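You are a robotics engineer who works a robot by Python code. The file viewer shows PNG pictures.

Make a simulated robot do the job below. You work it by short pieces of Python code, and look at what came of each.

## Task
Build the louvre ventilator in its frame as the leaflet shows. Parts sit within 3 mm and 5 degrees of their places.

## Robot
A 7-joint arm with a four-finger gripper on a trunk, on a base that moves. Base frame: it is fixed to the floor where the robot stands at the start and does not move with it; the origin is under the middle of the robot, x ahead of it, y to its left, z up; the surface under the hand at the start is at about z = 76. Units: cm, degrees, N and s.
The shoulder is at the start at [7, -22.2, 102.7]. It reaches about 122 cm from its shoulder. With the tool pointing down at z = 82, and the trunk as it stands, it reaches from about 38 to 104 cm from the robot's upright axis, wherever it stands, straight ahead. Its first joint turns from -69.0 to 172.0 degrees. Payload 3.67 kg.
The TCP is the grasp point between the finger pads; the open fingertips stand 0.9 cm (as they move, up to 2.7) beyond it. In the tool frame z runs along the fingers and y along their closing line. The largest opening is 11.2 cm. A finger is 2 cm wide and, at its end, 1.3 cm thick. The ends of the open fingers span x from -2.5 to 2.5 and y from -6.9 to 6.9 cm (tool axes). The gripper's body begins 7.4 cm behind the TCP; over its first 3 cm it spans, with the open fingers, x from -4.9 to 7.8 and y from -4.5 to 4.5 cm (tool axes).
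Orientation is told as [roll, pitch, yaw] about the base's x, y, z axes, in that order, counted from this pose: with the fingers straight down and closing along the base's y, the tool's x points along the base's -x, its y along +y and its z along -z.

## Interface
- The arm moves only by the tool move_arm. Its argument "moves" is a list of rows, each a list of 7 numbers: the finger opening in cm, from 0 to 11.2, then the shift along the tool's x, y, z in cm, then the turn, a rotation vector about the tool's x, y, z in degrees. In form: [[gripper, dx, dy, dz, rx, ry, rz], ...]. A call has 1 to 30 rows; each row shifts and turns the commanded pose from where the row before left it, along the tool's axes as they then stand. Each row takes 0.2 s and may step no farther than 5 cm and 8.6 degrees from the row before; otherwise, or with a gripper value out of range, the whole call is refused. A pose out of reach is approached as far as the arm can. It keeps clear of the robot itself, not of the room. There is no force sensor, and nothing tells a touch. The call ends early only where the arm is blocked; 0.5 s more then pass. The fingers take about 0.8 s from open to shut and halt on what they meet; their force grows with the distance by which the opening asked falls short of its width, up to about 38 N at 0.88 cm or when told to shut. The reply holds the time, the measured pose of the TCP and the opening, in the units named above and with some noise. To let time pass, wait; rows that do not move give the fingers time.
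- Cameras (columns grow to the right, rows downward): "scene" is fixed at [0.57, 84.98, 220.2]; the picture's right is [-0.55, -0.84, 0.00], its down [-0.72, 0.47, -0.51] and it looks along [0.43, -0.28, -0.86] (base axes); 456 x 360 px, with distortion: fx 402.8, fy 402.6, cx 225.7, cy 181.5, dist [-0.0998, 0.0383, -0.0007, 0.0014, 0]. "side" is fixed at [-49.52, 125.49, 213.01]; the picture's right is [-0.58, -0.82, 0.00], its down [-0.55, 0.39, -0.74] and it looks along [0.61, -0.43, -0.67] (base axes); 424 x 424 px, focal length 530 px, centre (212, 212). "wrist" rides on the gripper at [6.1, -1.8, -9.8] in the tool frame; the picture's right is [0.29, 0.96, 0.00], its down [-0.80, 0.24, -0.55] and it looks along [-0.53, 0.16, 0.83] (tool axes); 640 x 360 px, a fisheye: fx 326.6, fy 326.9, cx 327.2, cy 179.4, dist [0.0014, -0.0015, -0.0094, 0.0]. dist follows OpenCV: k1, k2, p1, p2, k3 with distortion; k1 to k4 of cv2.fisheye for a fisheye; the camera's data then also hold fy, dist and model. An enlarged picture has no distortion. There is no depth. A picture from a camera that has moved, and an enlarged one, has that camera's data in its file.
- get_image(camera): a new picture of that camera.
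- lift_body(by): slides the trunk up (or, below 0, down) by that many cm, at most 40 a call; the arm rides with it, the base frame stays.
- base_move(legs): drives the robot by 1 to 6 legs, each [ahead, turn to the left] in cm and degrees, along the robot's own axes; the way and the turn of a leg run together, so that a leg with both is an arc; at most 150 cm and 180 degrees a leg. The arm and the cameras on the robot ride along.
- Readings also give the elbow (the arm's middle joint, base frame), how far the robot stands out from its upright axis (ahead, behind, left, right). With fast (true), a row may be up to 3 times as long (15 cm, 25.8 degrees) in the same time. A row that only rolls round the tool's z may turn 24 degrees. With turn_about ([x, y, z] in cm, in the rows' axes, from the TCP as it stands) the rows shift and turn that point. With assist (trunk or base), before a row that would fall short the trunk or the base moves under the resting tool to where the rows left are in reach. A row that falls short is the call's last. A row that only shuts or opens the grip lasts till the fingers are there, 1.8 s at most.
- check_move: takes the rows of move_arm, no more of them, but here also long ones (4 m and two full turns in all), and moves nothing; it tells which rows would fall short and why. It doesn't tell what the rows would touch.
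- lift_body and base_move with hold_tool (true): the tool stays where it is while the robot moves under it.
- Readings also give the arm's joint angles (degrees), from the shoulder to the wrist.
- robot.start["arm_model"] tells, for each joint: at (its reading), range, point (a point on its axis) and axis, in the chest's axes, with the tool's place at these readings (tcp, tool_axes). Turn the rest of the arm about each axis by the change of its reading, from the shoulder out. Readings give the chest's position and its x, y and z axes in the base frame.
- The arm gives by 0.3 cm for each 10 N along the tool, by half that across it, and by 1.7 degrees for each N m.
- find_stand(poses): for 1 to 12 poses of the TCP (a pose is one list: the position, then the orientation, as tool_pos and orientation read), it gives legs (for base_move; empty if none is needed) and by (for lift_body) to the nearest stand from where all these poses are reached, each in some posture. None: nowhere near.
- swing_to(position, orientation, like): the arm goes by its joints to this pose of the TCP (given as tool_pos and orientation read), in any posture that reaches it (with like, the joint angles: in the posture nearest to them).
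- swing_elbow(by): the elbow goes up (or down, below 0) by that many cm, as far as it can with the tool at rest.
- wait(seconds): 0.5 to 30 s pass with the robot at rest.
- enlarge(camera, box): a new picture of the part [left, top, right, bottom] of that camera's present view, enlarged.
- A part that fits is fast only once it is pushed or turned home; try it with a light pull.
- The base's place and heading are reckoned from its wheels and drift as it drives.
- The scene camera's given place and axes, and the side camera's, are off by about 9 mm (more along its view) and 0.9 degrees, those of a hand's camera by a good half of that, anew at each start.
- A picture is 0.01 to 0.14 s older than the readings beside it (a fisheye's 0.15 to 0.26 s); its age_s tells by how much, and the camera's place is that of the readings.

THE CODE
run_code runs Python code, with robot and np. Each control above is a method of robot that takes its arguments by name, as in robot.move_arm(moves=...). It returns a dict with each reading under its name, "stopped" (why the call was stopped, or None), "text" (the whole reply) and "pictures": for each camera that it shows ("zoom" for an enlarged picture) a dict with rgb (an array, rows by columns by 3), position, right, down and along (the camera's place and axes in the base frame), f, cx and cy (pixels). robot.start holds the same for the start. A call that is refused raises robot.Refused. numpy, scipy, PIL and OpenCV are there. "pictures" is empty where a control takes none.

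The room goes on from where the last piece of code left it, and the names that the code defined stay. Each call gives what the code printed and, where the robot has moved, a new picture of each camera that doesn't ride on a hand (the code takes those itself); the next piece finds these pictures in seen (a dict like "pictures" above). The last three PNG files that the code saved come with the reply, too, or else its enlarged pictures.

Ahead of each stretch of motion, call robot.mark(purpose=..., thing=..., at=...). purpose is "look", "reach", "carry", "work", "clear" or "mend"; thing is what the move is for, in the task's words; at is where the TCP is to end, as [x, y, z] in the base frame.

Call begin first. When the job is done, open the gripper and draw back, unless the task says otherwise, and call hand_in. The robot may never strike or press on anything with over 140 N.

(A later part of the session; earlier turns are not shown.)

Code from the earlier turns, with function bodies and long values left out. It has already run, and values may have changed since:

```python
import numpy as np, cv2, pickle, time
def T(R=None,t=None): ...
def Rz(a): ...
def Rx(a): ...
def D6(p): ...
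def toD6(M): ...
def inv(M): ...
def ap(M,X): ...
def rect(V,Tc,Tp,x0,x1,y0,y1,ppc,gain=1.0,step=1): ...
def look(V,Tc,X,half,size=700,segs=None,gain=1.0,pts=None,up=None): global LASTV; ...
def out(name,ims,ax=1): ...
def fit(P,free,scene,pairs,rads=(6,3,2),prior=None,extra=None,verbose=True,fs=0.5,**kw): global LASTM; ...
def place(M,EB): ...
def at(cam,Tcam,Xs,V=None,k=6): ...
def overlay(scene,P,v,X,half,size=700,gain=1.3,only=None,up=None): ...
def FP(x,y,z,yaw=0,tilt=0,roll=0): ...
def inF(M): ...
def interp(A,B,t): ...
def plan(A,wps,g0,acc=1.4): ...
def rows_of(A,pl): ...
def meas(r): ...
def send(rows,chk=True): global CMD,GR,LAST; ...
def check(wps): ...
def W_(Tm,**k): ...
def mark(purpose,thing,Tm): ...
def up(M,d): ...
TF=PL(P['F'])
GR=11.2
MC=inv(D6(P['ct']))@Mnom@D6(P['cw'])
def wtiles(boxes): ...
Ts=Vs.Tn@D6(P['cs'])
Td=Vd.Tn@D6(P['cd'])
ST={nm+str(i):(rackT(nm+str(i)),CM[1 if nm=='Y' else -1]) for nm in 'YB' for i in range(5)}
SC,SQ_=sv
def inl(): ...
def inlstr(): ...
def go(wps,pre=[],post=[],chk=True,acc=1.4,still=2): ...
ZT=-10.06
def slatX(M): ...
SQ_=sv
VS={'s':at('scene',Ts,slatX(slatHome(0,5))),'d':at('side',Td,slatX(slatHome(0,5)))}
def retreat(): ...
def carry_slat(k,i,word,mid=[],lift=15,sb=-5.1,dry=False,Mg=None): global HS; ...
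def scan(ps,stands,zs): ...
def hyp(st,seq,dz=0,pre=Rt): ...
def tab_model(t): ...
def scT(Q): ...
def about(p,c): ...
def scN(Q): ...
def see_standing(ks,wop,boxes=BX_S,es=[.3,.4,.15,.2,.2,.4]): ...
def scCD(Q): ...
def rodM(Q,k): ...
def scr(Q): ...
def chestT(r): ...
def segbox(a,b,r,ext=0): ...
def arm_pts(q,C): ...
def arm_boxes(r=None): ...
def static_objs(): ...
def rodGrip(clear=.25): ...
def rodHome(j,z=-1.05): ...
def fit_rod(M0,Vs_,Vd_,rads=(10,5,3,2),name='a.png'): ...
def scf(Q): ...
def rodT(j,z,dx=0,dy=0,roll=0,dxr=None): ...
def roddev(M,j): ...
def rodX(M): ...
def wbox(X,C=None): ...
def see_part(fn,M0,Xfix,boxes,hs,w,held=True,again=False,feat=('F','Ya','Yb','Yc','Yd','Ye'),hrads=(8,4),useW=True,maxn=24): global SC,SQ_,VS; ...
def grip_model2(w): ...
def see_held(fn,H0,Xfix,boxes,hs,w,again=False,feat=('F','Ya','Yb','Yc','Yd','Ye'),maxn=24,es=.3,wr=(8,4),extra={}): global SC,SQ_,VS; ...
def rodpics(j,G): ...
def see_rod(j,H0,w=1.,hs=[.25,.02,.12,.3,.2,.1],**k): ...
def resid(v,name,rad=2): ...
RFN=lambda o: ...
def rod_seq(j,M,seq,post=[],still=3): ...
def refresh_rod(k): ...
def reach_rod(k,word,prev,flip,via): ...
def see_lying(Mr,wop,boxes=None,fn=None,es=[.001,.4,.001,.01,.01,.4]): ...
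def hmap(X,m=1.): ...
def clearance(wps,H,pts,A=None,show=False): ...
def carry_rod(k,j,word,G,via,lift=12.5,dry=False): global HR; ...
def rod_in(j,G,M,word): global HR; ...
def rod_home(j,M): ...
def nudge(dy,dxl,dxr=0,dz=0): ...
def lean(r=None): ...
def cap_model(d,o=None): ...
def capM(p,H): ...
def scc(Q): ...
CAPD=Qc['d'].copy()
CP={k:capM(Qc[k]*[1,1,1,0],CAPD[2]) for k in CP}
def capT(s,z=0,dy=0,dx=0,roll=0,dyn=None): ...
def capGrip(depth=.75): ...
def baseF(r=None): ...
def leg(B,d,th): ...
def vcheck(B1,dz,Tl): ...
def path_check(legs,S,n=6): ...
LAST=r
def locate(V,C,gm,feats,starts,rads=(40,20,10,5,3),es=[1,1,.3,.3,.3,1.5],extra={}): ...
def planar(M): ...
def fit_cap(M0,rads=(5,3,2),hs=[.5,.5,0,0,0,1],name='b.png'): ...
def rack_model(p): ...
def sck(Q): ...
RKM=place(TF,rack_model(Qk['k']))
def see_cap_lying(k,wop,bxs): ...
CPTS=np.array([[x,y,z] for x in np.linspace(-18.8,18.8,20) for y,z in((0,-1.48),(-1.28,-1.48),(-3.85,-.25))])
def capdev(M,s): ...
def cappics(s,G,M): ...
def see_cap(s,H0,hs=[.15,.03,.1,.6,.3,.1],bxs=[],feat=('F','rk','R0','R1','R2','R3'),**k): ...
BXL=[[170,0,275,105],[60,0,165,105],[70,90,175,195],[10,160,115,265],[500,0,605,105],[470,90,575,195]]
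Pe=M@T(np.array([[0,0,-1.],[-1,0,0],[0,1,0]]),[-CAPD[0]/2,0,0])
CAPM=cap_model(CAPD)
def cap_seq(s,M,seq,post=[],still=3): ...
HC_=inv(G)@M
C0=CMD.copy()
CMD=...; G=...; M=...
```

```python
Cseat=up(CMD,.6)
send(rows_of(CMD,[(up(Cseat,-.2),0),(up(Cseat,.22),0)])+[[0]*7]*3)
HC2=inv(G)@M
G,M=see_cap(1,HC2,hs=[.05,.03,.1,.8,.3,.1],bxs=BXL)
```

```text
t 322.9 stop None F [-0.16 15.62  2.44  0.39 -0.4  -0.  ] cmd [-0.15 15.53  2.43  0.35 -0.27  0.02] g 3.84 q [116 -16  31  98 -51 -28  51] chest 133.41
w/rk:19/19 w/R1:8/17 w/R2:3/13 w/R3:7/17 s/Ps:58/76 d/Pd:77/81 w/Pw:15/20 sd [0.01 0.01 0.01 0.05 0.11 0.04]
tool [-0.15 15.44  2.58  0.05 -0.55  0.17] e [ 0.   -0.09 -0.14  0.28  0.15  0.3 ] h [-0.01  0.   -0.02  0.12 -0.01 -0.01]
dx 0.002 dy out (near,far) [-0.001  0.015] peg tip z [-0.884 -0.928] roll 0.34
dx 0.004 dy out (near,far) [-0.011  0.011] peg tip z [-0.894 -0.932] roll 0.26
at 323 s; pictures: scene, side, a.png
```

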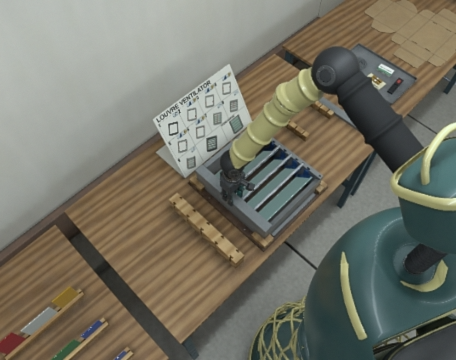

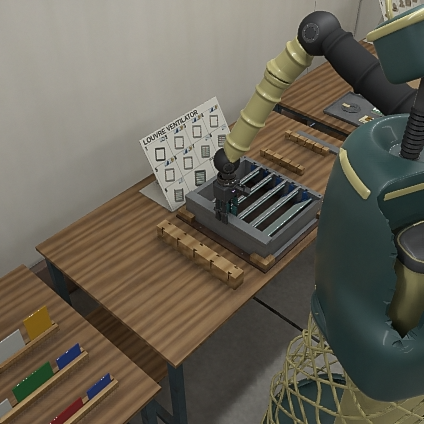

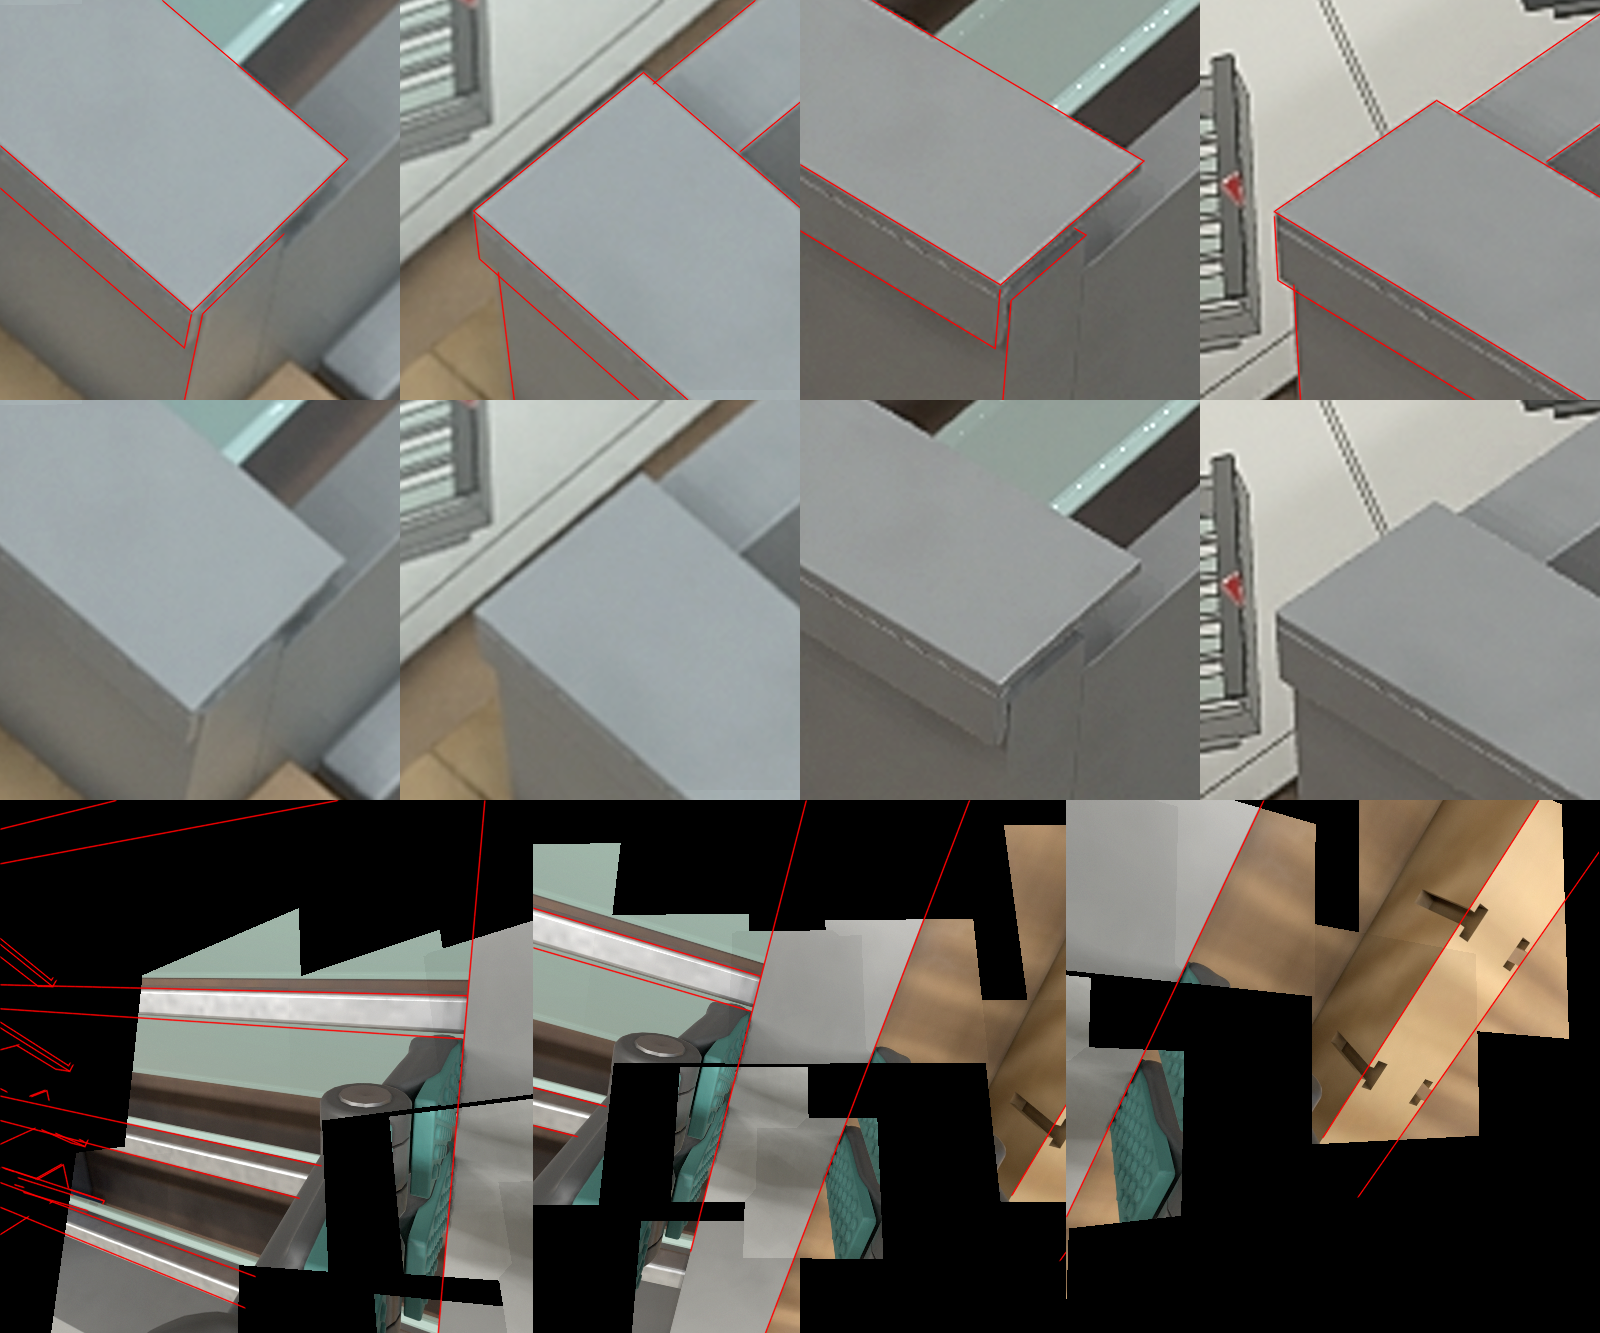

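```python
send(rows_of(CMD,[(up(Cseat,z),0) for z in(-.1,-.5,-.9,-1.2)])+[[0]*7]*3)
C0=CMD.copy();CMD=Cseat
try: G,M=see_cap(1,HC2,hs=[.05,.03,.1,.8,.3,.1],bxs=BXL)
finally: CMD=C0
lean()
Pe=capT(1)@T(np.array([[0,0,-1.],[-1,0,0],[0,1,0]]),[-CAPD[0]/2,0,0])
out('b.png',[np.hstack([rect(VS['d'],Td,Pe,-1,4.5,-2.5,1,140,gain=1.6,step=.5),look(VS['d'],Td,ap(TF,[-18.5,16.2,0]),1.8,490,gain=1.7)])],0)
```

```text
t 324.3 stop None F [-0.18 15.74  2.25  0.39 -0.2  -0.  ] cmd [-0.15 15.53  1.01  0.35 -0.27  0.02] g 3.84 q [114 -15  33  98 -55 -30  53] chest 133.33
w/rk:19/19 w/R1:6/16 w/R2:7/14 w/R3:5/16 s/Ps:60/77 d/Pd:76/81 w/Pw:15/19 sd [0.01 0.01 0.01 0.05 0.11 0.05]
tool [-0.2  15.49  2.26  0.13 -0.36  0.04] e [ 0.05 -0.04 -0.04  0.1   0.02  0.22] h [ 0.01  0.    0.01  0.13  0.   -0.03]
dx -0.010 dy out (near,far) [0.031 0.093] peg tip z [-1.224 -1.185] roll 0.51
dx -0.009 dy out (near,far) [0.031 0.088] peg tip z [-1.224 -1.187] roll 0.45
lean roll 0.03 pitch -0.08 out [66.8, 28.0, 30.0, 30.4] chest [-4.96, 40.35, 133.33]
at 324 s; pictures: scene, side, a.png, b.png
```

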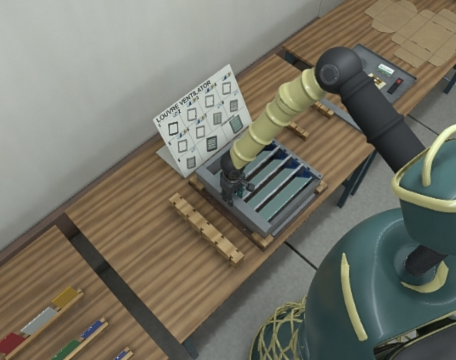

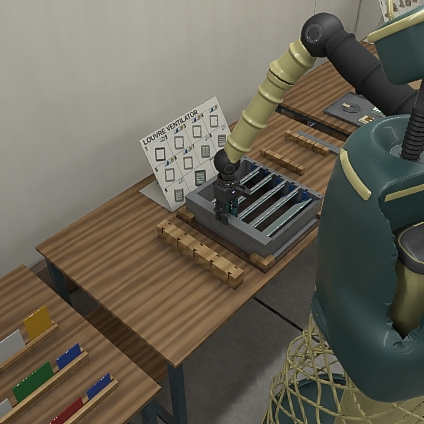

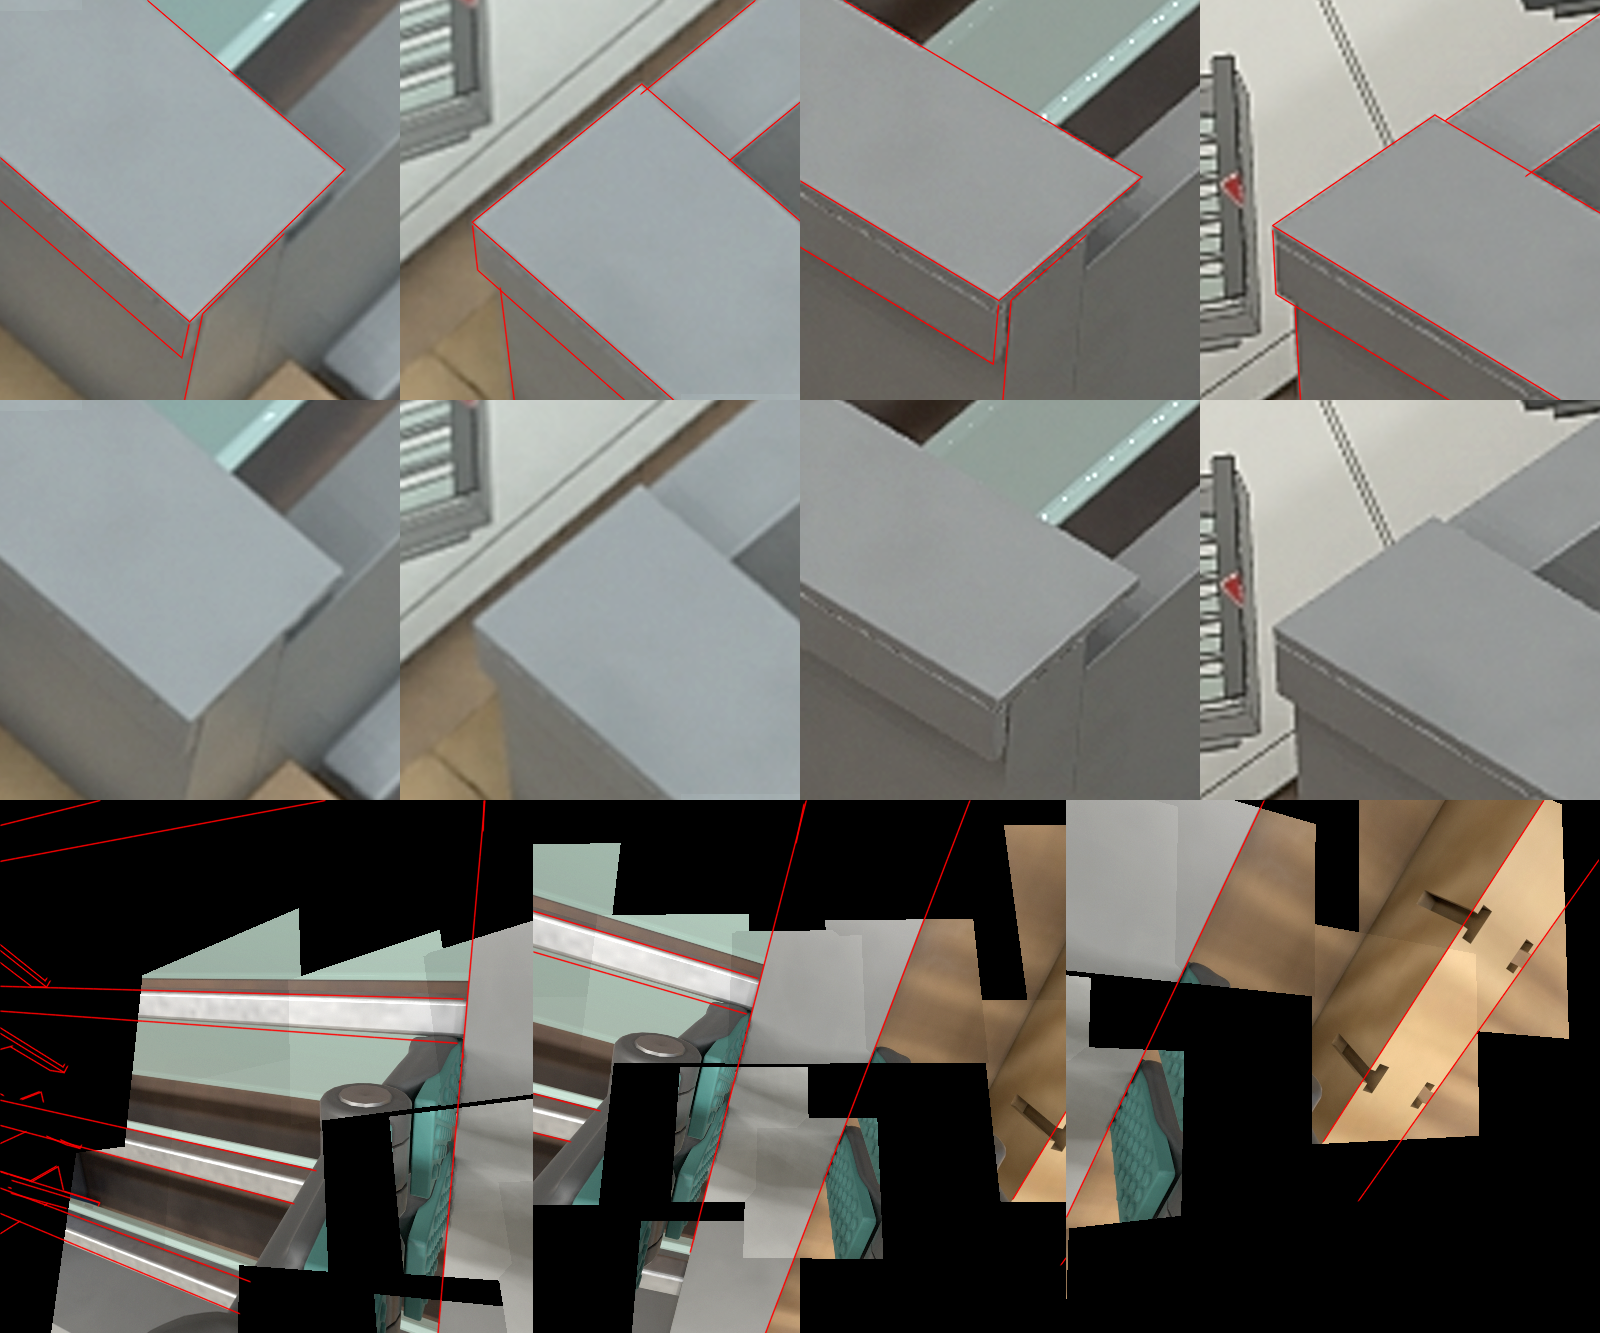

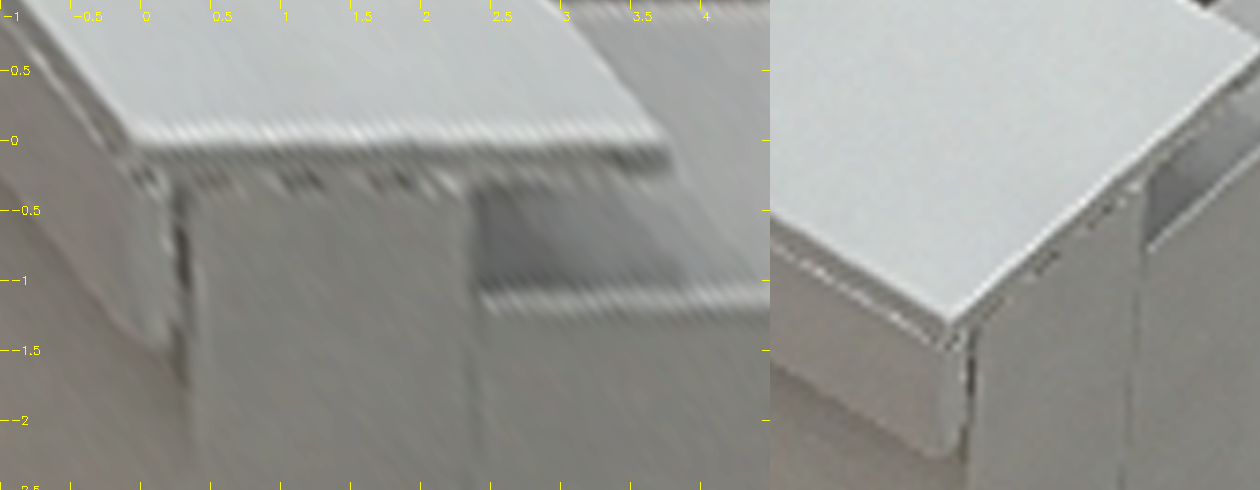

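```python
g2=CP['c2']@capGrip(.8);g2o=g2@T(None,[0,-.27,0]);h2=up(g2o,3.15)
Cg=capGrip(.8);pR=capT(-1)@Cg
print(inF(h2));c=check([W_(up(Cseat,4.5)),W_(up(h2,8)),W_(g2),W_(up(g2,13.5)),W_(FP(0,-37,7,-90)),W_(up(pR,4)),W_(pR)]);print(c);assert 'every row' in c
mark('clear','left cover strip',up(Cseat,4.5))
send(rows_of(CMD,[(up(Cseat,-.65),0),(up(Cseat,-.1),0)])+[[0,0,0,0,0,0,0],[4.9,0,0,0,0,0,0]])
CMD=CMD@D6(np.array([-.1,-.08,-.05,0,0,.28]))
wps=[W_(up(CMD,4.6),r=3.2,v=3.2),W_(FP(1,-47,5.5,0),r=7),W_(up(h2,3),r=2.8,v=4.),W_(h2,v=1.6)]
TP=np.array([[x,y,z] for x in(-2.5,2.5) for y,z in((-3.75,2.6),(3.75,2.6),(-4.4,-1),(4.4,-1))])
print(clearance(wps,np.eye(4),TP).round(1))
mark('reach','right cover strip',g2)
go(wps,still=3);lean()
wp=robot.get_image(camera='wrist')['pictures']['wrist']['rgb']
out('c.png',[cv2.resize(wp,None,fx=2,fy=2)])
```

```text
[  1.22 -55.99  -3.53   0.14   0.     0.  ]
every row is in reach
t 325.4 stop None F [-0.12 15.5   2.11  0.39 -0.2  -0.  ] cmd [-0.15 15.53  2.11  0.35 -0.27  0.02] g 4.88 q [115 -15  32  98 -55 -29  53] chest 133.37
[ 0.3  2.3  4.   4.   3.9  3.9  3.8  3.7  3.6  3.5  3.4  9.9  9.7 99.   9.5 99.   9.   7.8  6.1  4.8  3.8  2.5  1.   0.3]
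t 330.9 stop None F [  1.44 -56.08  -3.56   0.39  -0.2   -0.  ] cmd [  1.22 -55.99  -3.53   0.14   0.     0.  ] g 4.88 q [ 91  30  35  49 -47 -53 -22] chest 133.28
lean roll 0.04 pitch 0.02 out [98.8, 28.0, 30.0, 55.9] chest [-4.83, 40.46, 133.28]
at 331 s; pictures: scene, side, c.png
```

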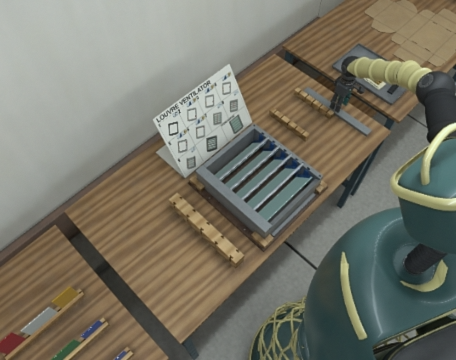

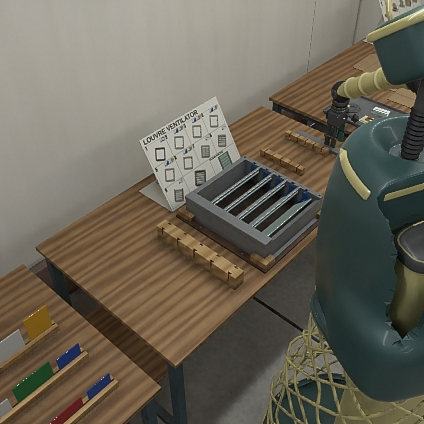

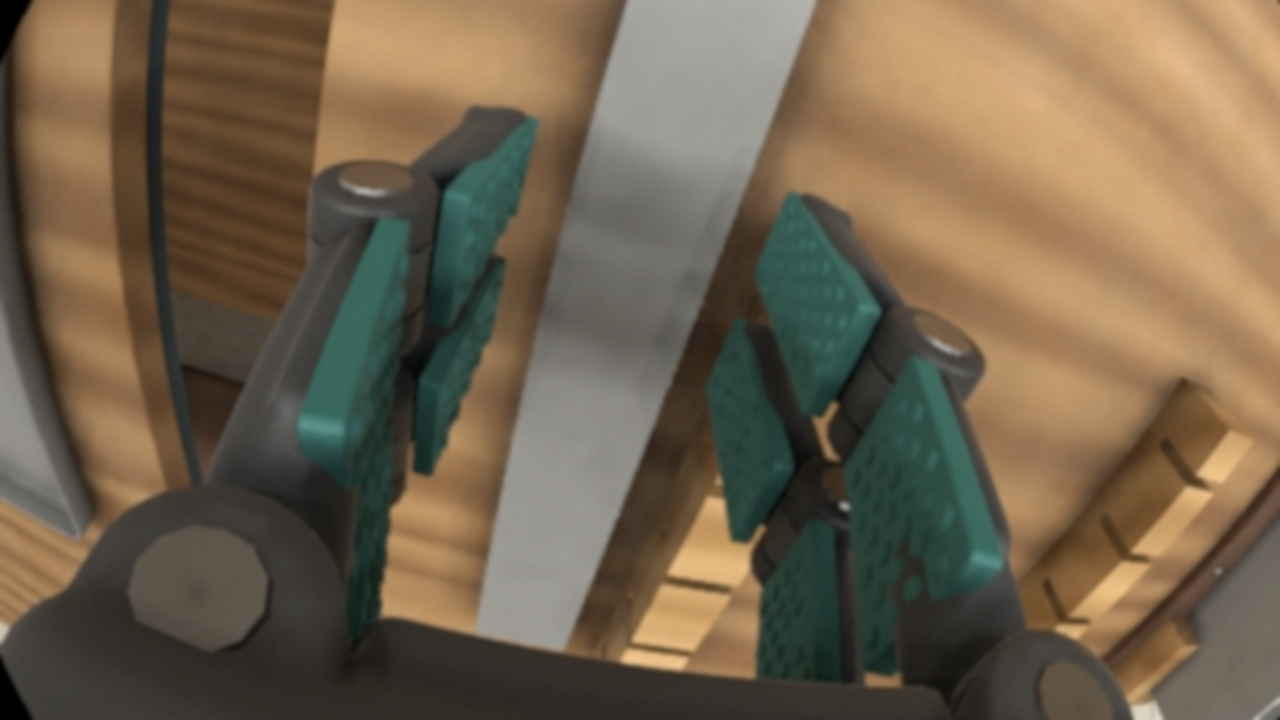

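```python
CP.pop('c1')
G=see_cap_lying('c2',4.9,[[290,235,395,340],[535,180,640,285],[490,235,595,340]]);print(toD6(inv(h2)@G))
ML=fit_cap(capT(1),hs=[.2,.2,.2,1,.5,.5],rads=(3,2));capdev(ML,1);ST['capL']=(ML,CAPM)
```

```text
w/c2:47/71 w/K:205/333 e [-0.04 -0.09  0.07  0.05  0.17 -0.01] sd [0.01 0.   0.01 0.02 0.03 0.02]
[  1.26 -56.08  -3.6    0.14  -0.06   0.17]
[-0.04 -0.09  0.07  0.05  0.17 -0.01]
s/C:50/66 d/C:65/68 [-0.06 17.33  0.31  0.51 -0.05  0.08]
dx -0.058 dy out (near,far) [-0.02  0.03] peg tip z [-1.202 -1.172] roll 0.51
at 331 s; pictures: a.png, b.png
```

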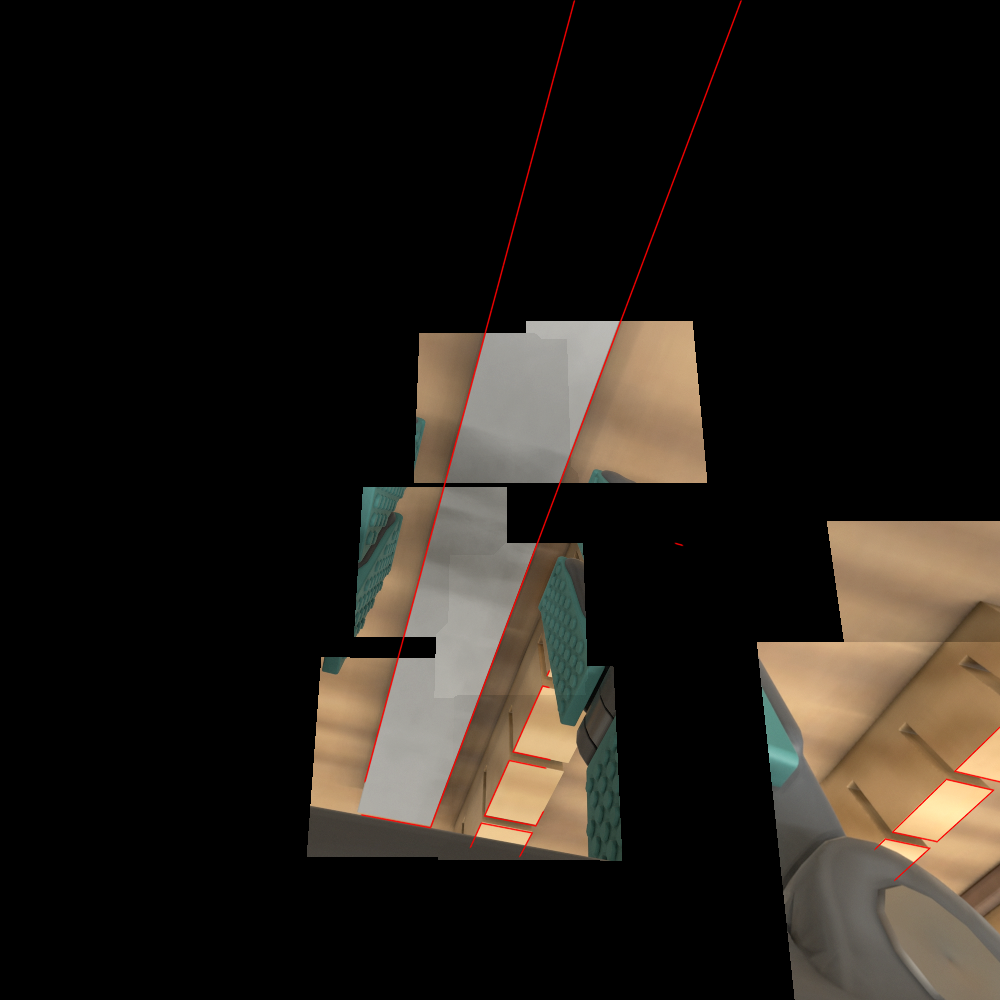

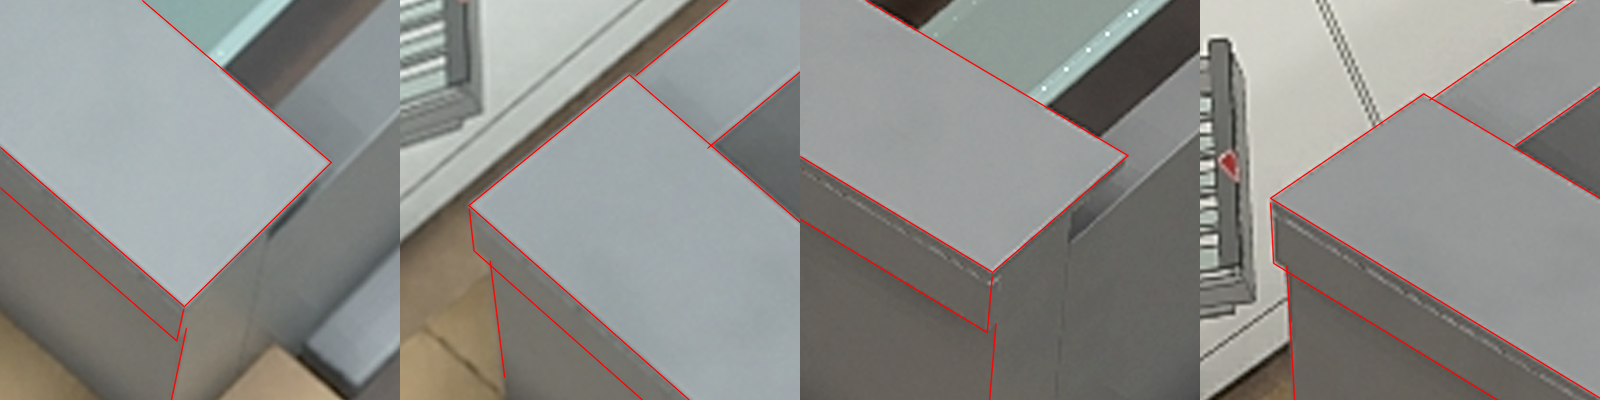

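```python
A=CMD@D6(np.array([0.04,.04,3.08,0,-.1,0]))
HC_=inv(g2)@CP['c2'];hov=capT(-1,1.8,dy=.12,roll=4)@inv(HC_)
A2=A@T(None,[0,.32,0])
wps=[W_(up(A2,13.4),r=4.5,v=3.6),W_(FP(.6,-35.5,6.6,-90),r=1.,v=4.5),W_(up(hov,2.4),r=2.3,v=4.5),W_(hov,v=1.4)]
wps[1]['r']=4.8
c=clearance(wps,HC_,CPTS,A=A2);print(c.round(1));assert c.min()>.4
mark('reach','right cover strip',g2)
send(rows_of(CMD,plan(CMD,[W_(A,v=1.2)],GR))+[[4.55,0,0,0,0,0,0],[4.2,0,.16,0,0,0,0],[3.87,0,.16,0,0,0,0],[0,0,0,0,0,0,0]])
assert 3.6<LAST['gripper_width']<4.0 and abs(inF(meas(LAST))[2]+6.66)<.25
mark('carry','right cover strip',hov)
go(wps,still=3);lean()
wp=robot.get_image(camera='wrist')['pictures']['wrist']['rgb']
out('c.png',[cv2.resize(wp,None,fx=2,fy=2)])
```

```text
[99.  99.  99.  99.   9.3  9.8  9.8  9.8  9.7  9.7  9.7  9.7  9.7  9.6  3.2  3.2  3.1  3.   2.9  2.9  2.8  2.8  2.8  2.9  2.9  2.9  3.   2.6  1.3  0.6]
t 333.3 stop None F [  1.41 -55.45  -6.     0.49  -0.3   -0.1 ] cmd [  1.18 -55.63  -6.61   0.14   0.    -0.1 ] g 0.0 q [ 89  29  35  47 -46 -52 -23] chest 133.37
Traceback (most recent call last):
  File "code167", line 9, in <module>
    assert 3.6<LAST['gripper_width']<4.0 and abs(inF(meas(LAST))[2]+6.66)<.25
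           ^^^^^^^^^^^^^^^^^^^^^^^^^^^^^^^^^^^^^^^^^^^^^^^^^^^^^^^^^^^^^^^^^^
AssertionError
at 333 s; pictures: scene, side
```

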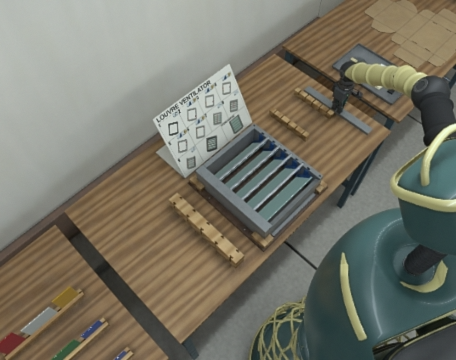

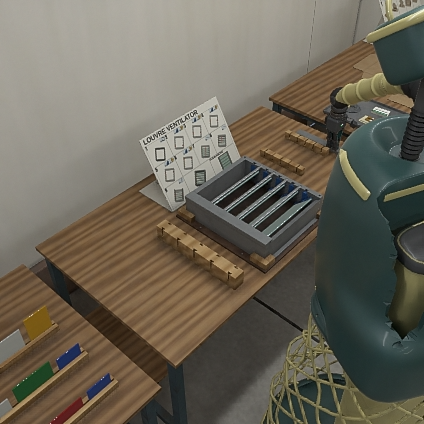

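```python
wp=robot.get_image(camera='wrist')['pictures']['wrist']['rgb']
out('c.png',[cv2.resize(wp,None,fx=2,fy=2)])
M2=fit_cap(CP['c2'],hs=[.5,.5,.1,2,.2,1]);print(toD6(inv(CP['c2'])@M2))
X=[ap(TF,[1.2,-54,-6])]
out('a.png',[look(at(c,Tc,X),Tc,X[0],7,700,gain=1.3) for c,Tc in(('scene',Ts),('side',Td))])
```

```text
s/C:23/45 d/C:5/37 [  1.4  -53.81  -8.67  -1.06  -0.03  -0.03]
[ 0.18 -0.02 -0.09 -1.06 -0.03 -0.17]
at 333 s; pictures: c.png, b.png, a.png
```

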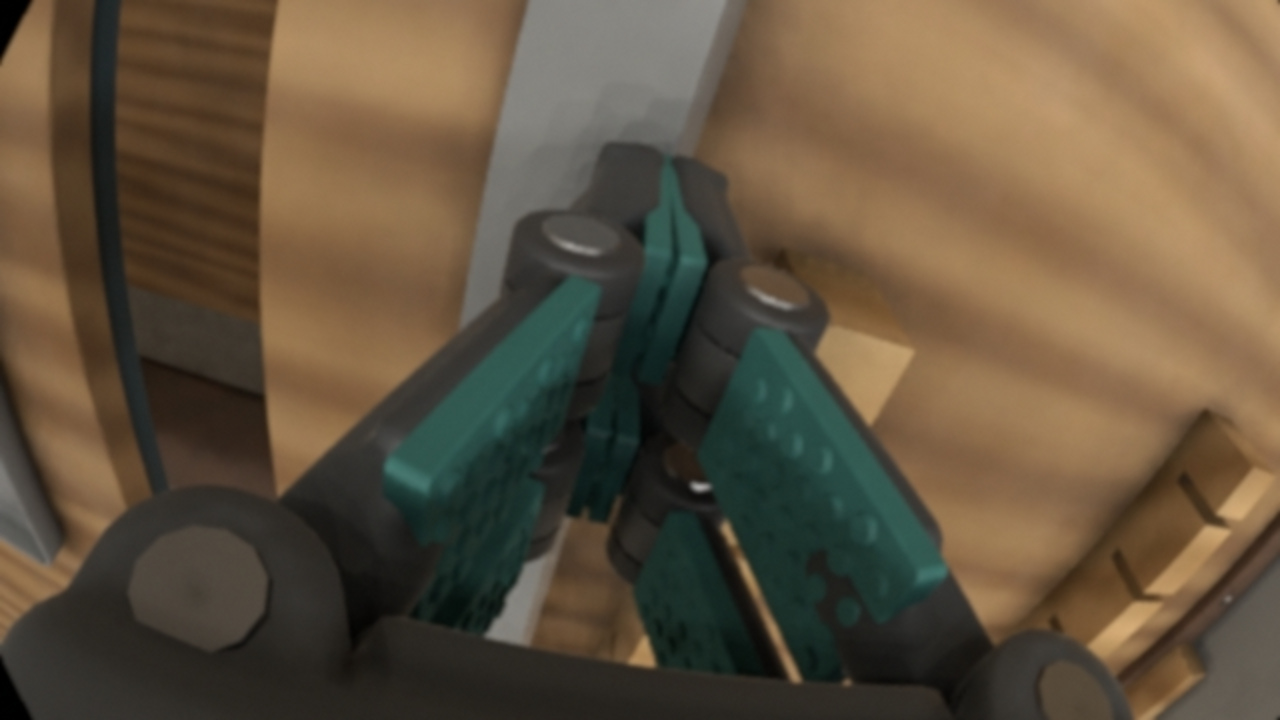

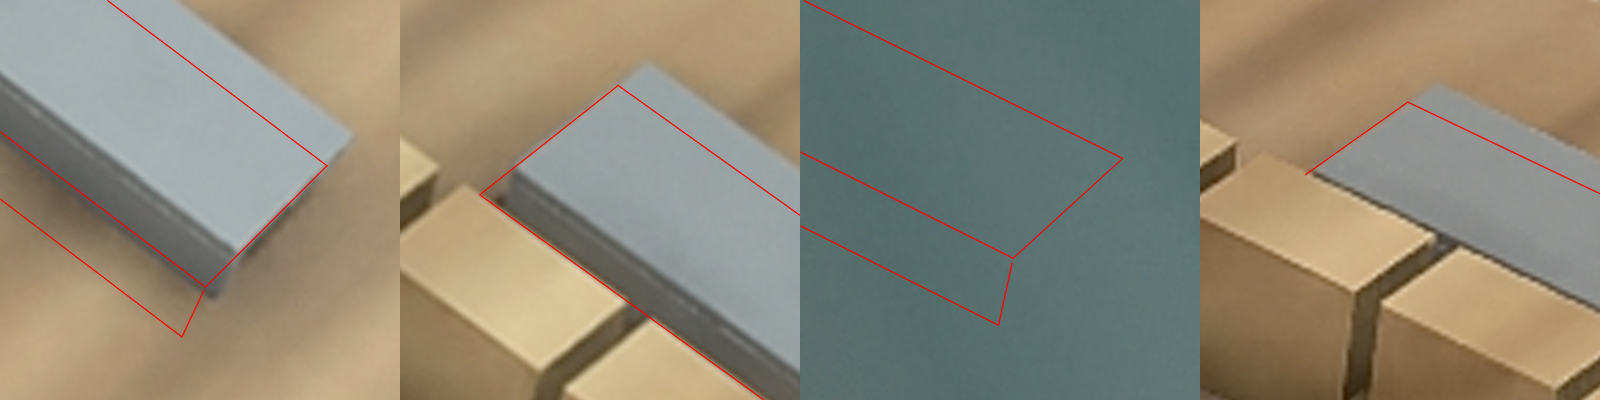

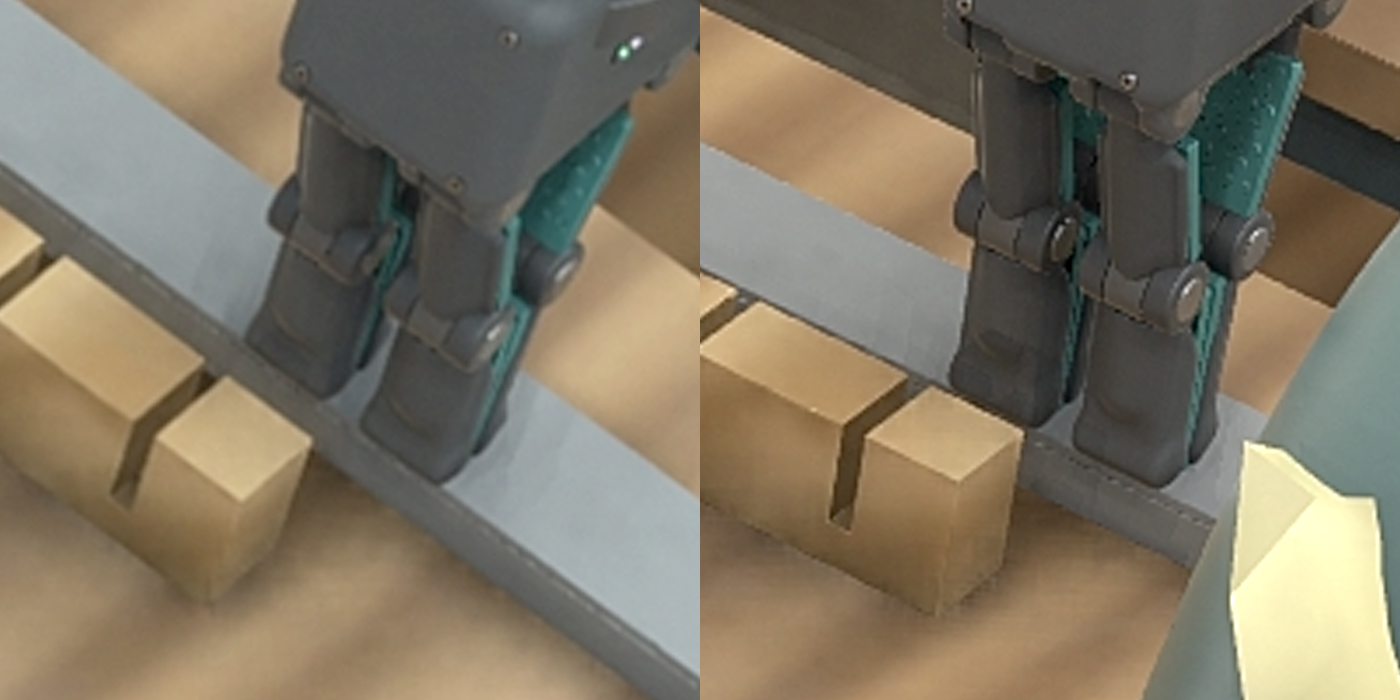

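```python
def fit_cap2(starts,wb,hs=[.5,.5,.5,8,.3,1],w=None,es=[.02,.05,.05,.05,.05,.05],e0=np.zeros(6),C=None,extraW=[('w','K',2.)]):
    global SC,SQ_,VS
    X=ap(starts[0],[[x,-1.9,0] for x in(-16,0,16)]);VS={'s':at('scene',Ts,X),'d':at('side',Td,X),'w':wtiles(wb)};vs=VS;so=static_objs();C=meas(LAST) if C is None else C
    gm=grip_model2(LAST['gripper_width'] if w is None else w);B=TF@baseF();body=[(B@T(Rz(a),[0,0,112]),np.array([27,11,38])) for a in(0,45,90,135)];best=None
    for M0 in starts:
        def sc(Q,M0=M0):
            G=C@D6(Q['e']);return {'s':(vs['s'],Ts),'d':(vs['d'],Td),'w':(vs['w'],G@MC)},{**so,'G':place(G,gm),'K':RKM,'body@d':(np.zeros((0,2,3)),body),'C':place(M0@D6(Q['h']),CAPM)}
        Q=fit(dict(h=np.zeros(6),e=e0),dict(h=hs),sc,[(v,'C',.5) for v in 'sd'],rads=(8,4,2),spacing=6,maxn=20,al=2,endm=2,verbose=False);n=inl()
        if best is None or n>best[0]: best=(n,Q,sc,M0,inlstr())
    n,Q,sc,M0,st=best;print(st,toD6(inv(TF)@M0@D6(Q['h'])))
    if extraW: Q=fit(Q,dict(e=es),sc,extraW,rads=(24,12,6,3),spacing=8,verbose=False)
    Q=fit(Q,dict(h=hs,e=es),sc,[(v,'C',.5) for v in 'sd']+[('w','C',1.5)]+extraW,rads=(12,6,3,2),spacing=6,maxn=20,al=2,endm=2,verbose=False,prior=dict(h=np.zeros(6),e=e0))
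    M=M0@D6(Q['h']);G=C@D6(Q['e']);print(inlstr(),'cap',toD6(inv(TF)@M),'tool',inF(G));SC,SQ_=sc,Q
    print('skirt bottom, peg tip, inner edge',ap(inv(TF)@M,[[0,0,-1.49],[0,-1.7,-1.49],[0,-3.85,-.29]]))
    out('a.png',[np.hstack([overlay(sc,Q,v,ap(M,[x,-1.9,-.5]),3.5,400,gain=1.2) for v in 'sd' for x in(-17.5,17.5)]),np.hstack([overlay(sc,Q,'w',ap(G,[1,y,3]),9,533) for y in(-6,0,8)])],0);return G,M
def tipped(r,y): return TF@T(None,[1.3,y-1.7,ZT])@T(Rx(r))@T(None,[0,1.7,1.49])
WB=[[235,0,340,105],[300,0,405,105],[200,80,305,185],[215,235,320,340],[370,110,475,215],[535,180,640,285],[490,235,595,340]]
G,M2=fit_cap2([tipped(r,y) for r in(0,8,15,22,28) for y in(-53.6,-54.2,-54.8)],WB,es=[.3,.3,.2,.3,.3,.3])
```

```text
s/C:55/58 d/C:2/2 [  1.45 -54.91  -8.74   0.59  -0.17   0.27]
s/C:56/59 d/C:1/1 w/C:10/11 w/K:198/233 cap [  1.47 -54.95  -8.78   0.57  -0.1    0.2 ] tool [  1.2  -55.5   -5.7    0.27  -0.12  -0.25]
skirt bottom, peg tip, inner edge [[  1.47 -54.93 -10.27]
 [  1.48 -56.63 -10.29]
 [  1.48 -58.79  -9.11]]
at 333 s; pictures: a.png
```

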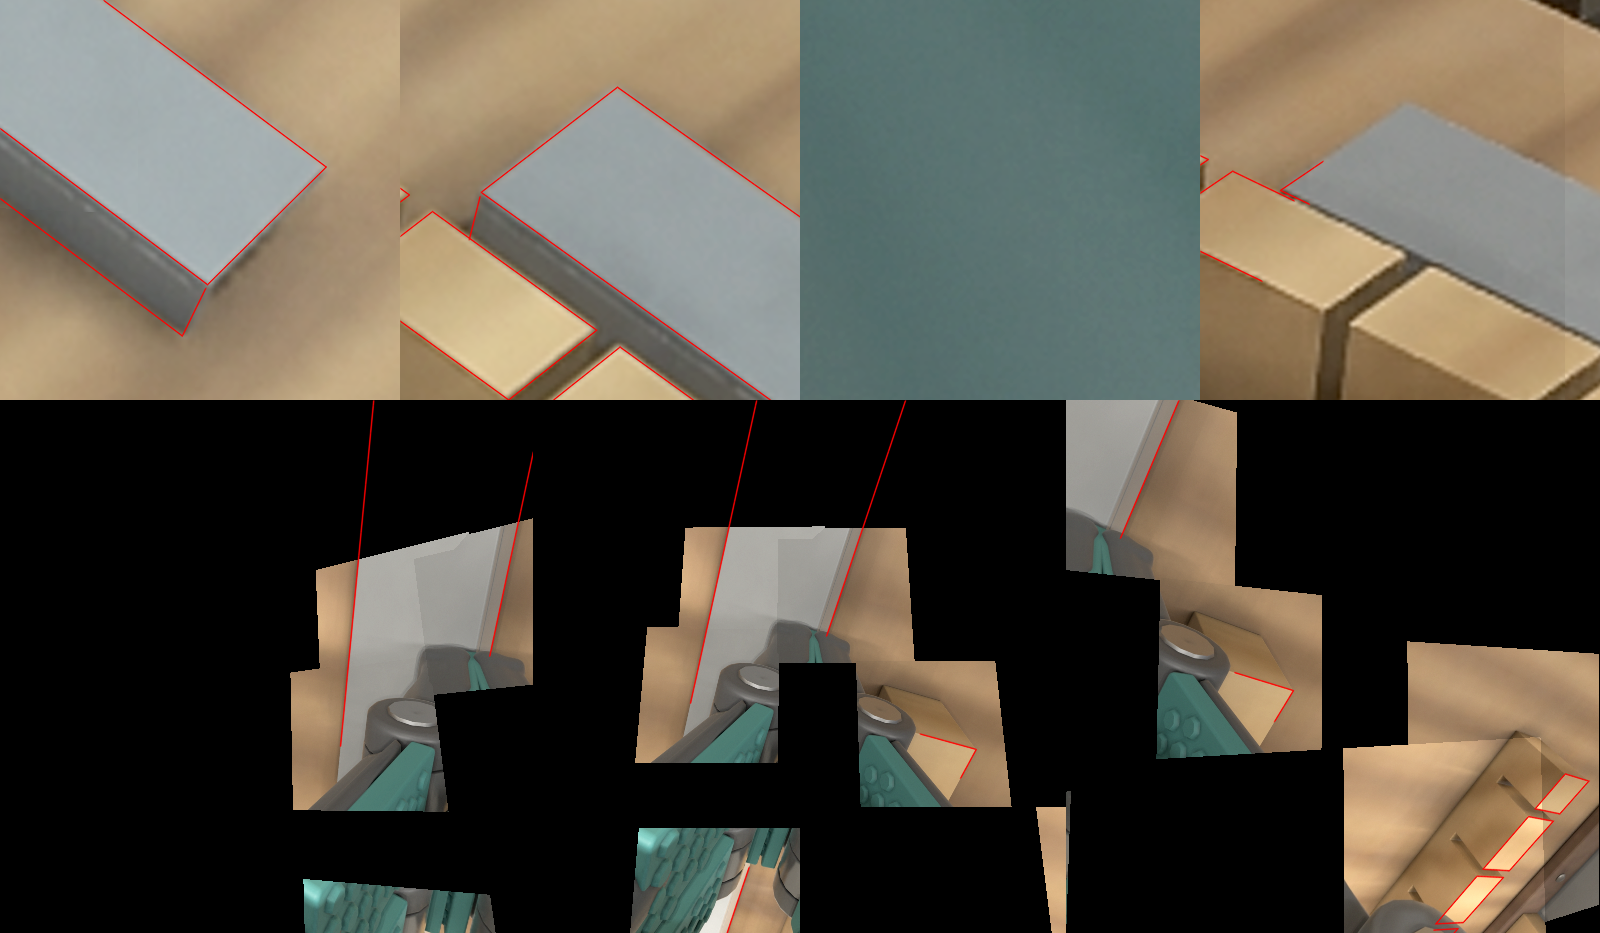

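```python
CP['c2']=TF@T(Rz(.2),[1.38,-54.78,ZT+1.49])
g2=CP['c2']@capGrip(.95)
CMD=CMD@D6(np.array([-.04,-.09,.07,0,0,0]))
h2=up(g2@T(None,[0,.12,0]),1.65);print(inF(h2),inF(CMD))
mark('mend','right cover strip',g2)
A=up(CMD,1.1);pl=[(up(CMD,.7),0),(up(CMD,1.4),0),(interp(up(CMD,1.5),h2,.5),0),(h2,2.5),(h2,5.1)]
send(rows_of(CMD,pl)+[[5.1,0,0,0,0,0,0]]*3)
WB=[[235,0,340,105],[330,0,435,105],[215,110,320,215],[290,130,395,235],[215,235,320,340],[290,235,395,340],[535,180,640,285],[490,235,595,340]]
G,M2=fit_cap2([CP['c2']],WB,hs=[.4,.4,.02,2,.02,1],es=[.3,.3,.2,.3,.3,.3],C=CMD)
```

```text
[  1.39 -56.59  -5.17   0.2    0.     0.  ] [  1.22 -55.72  -6.68   0.14   0.    -0.1 ]
t 335.1 stop None F [  1.54 -56.41  -4.97   0.59   0.2   -0.2 ] cmd [  1.39 -56.59  -5.17   0.2    0.     0.  ] g 5.07 q [ 88  30  38  45 -48 -54 -24] chest 133.93
s/C:54/58 d/C:2/2 [  1.38 -54.74  -8.58   0.59   0.     0.18]
s/C:54/58 d/C:2/2 w/C:16/18 w/K:236/270 cap [  1.39 -54.77  -8.6    0.66   0.01   0.15] tool [  1.2  -56.56  -5.1    0.16   0.07  -0.19]
skirt bottom, peg tip, inner edge [[  1.39 -54.75 -10.09]
 [  1.39 -56.45 -10.11]
 [  1.4  -58.62  -8.94]]
at 335 s; pictures: scene, side, a.png
```

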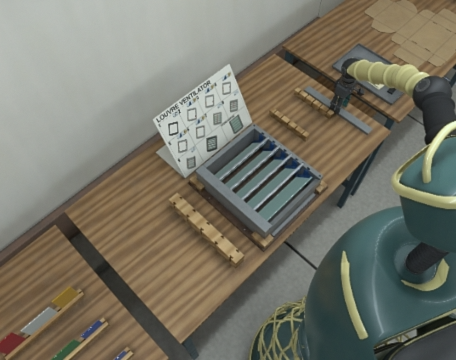

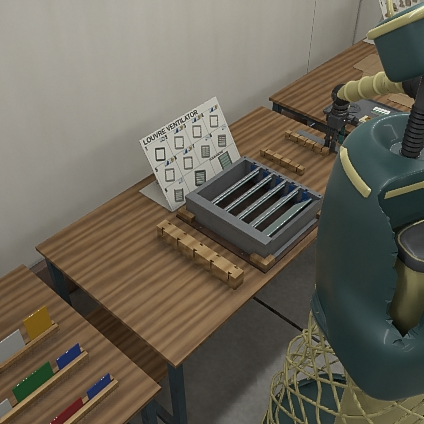

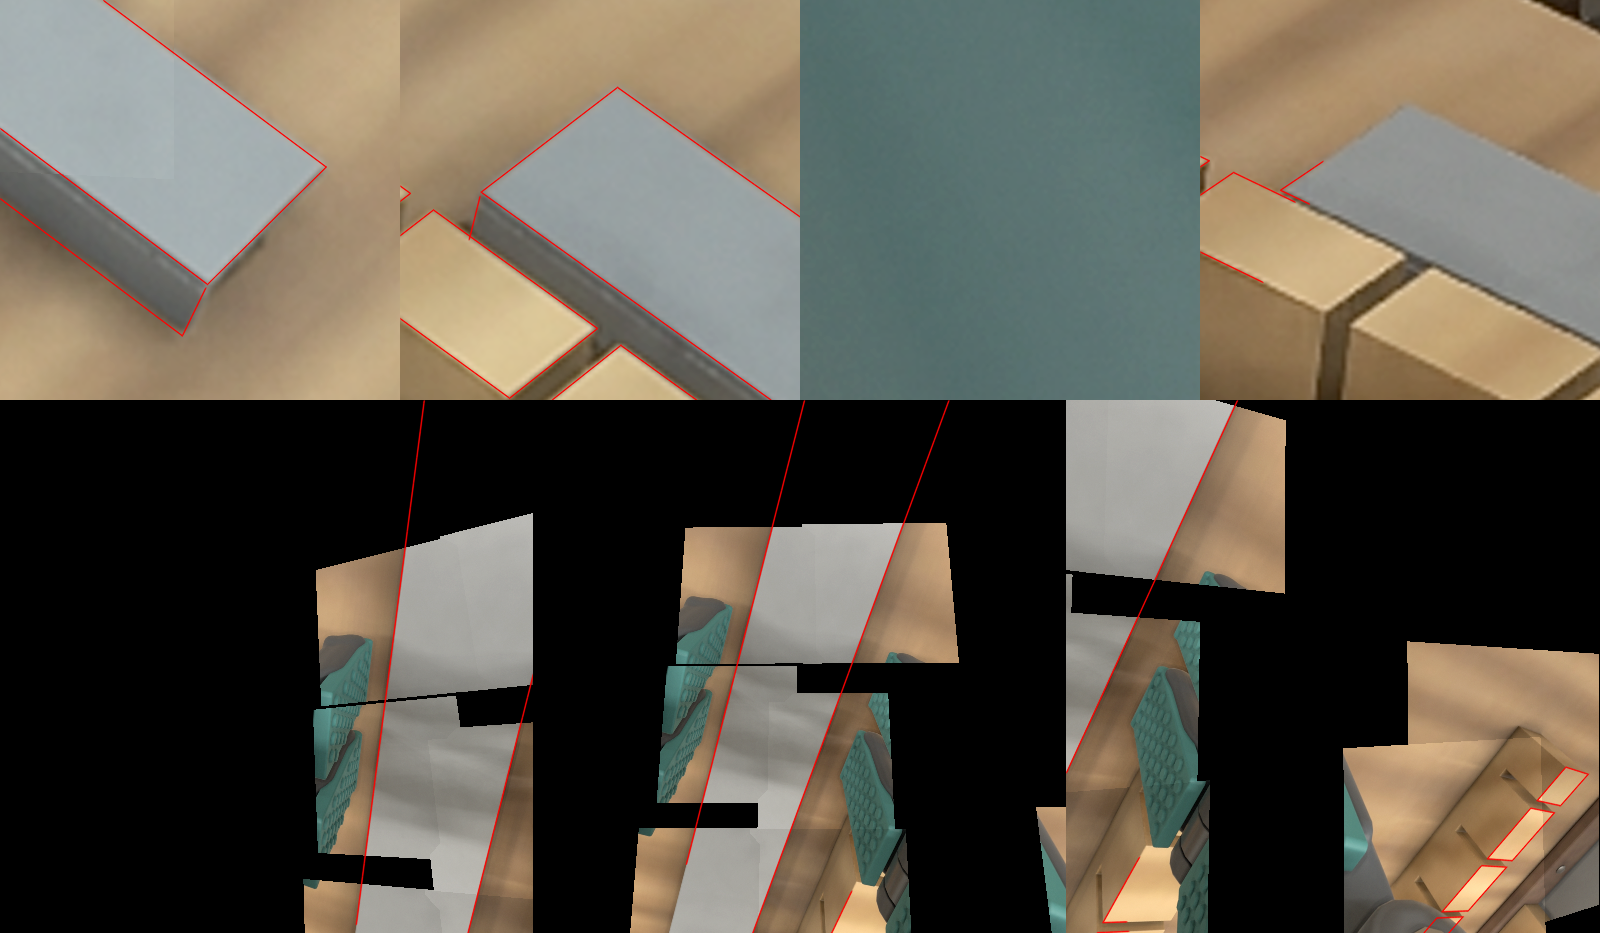

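```python
CP['c2']=TF@T(Rz(.15),[1.39,-54.77,ZT+1.49]);g2=CP['c2']@capGrip(.95)
tg=g2@T(None,[0,.13,0]);CMD=G.copy()
go([W_(tg,v=1.1)],still=3)
G,M2=fit_cap2([CP['c2']],WB,hs=[.1,.1,.02,2,.02,.3],es=[.2,.2,.2,.3,.3,.3],C=CMD);print(toD6(inv(M2@capGrip(.95))@G),toD6(inv(G)@M2))
```

```text
t 336.4 stop None F [  1.75 -56.39  -6.83   0.59  -0.3    0.3 ] cmd [  1.39 -56.57  -6.82   0.15   0.     0.  ] g 5.07 q [ 86  29  38  43 -47 -54 -24] chest 133.92
s/C:55/57 d/C:2/2 [  1.38 -54.75  -8.58   0.62   0.01   0.18]
s/C:54/56 d/C:2/2 w/C:15/16 w/K:172/201 cap [  1.4  -54.78  -8.61   0.77   0.     0.16] tool [  1.36 -56.53  -6.73   0.2   -0.25   0.2 ]
skirt bottom, peg tip, inner edge [[  1.4  -54.76 -10.1 ]
 [  1.4  -56.46 -10.12]
 [  1.41 -58.63  -8.95]]
[ 0.04  0.2  -0.15  1.02  0.2  -0.03] [ -0.05   1.76   1.87  -0.05 179.79  -1.6 ]
at 336 s; pictures: scene, side, a.png
```

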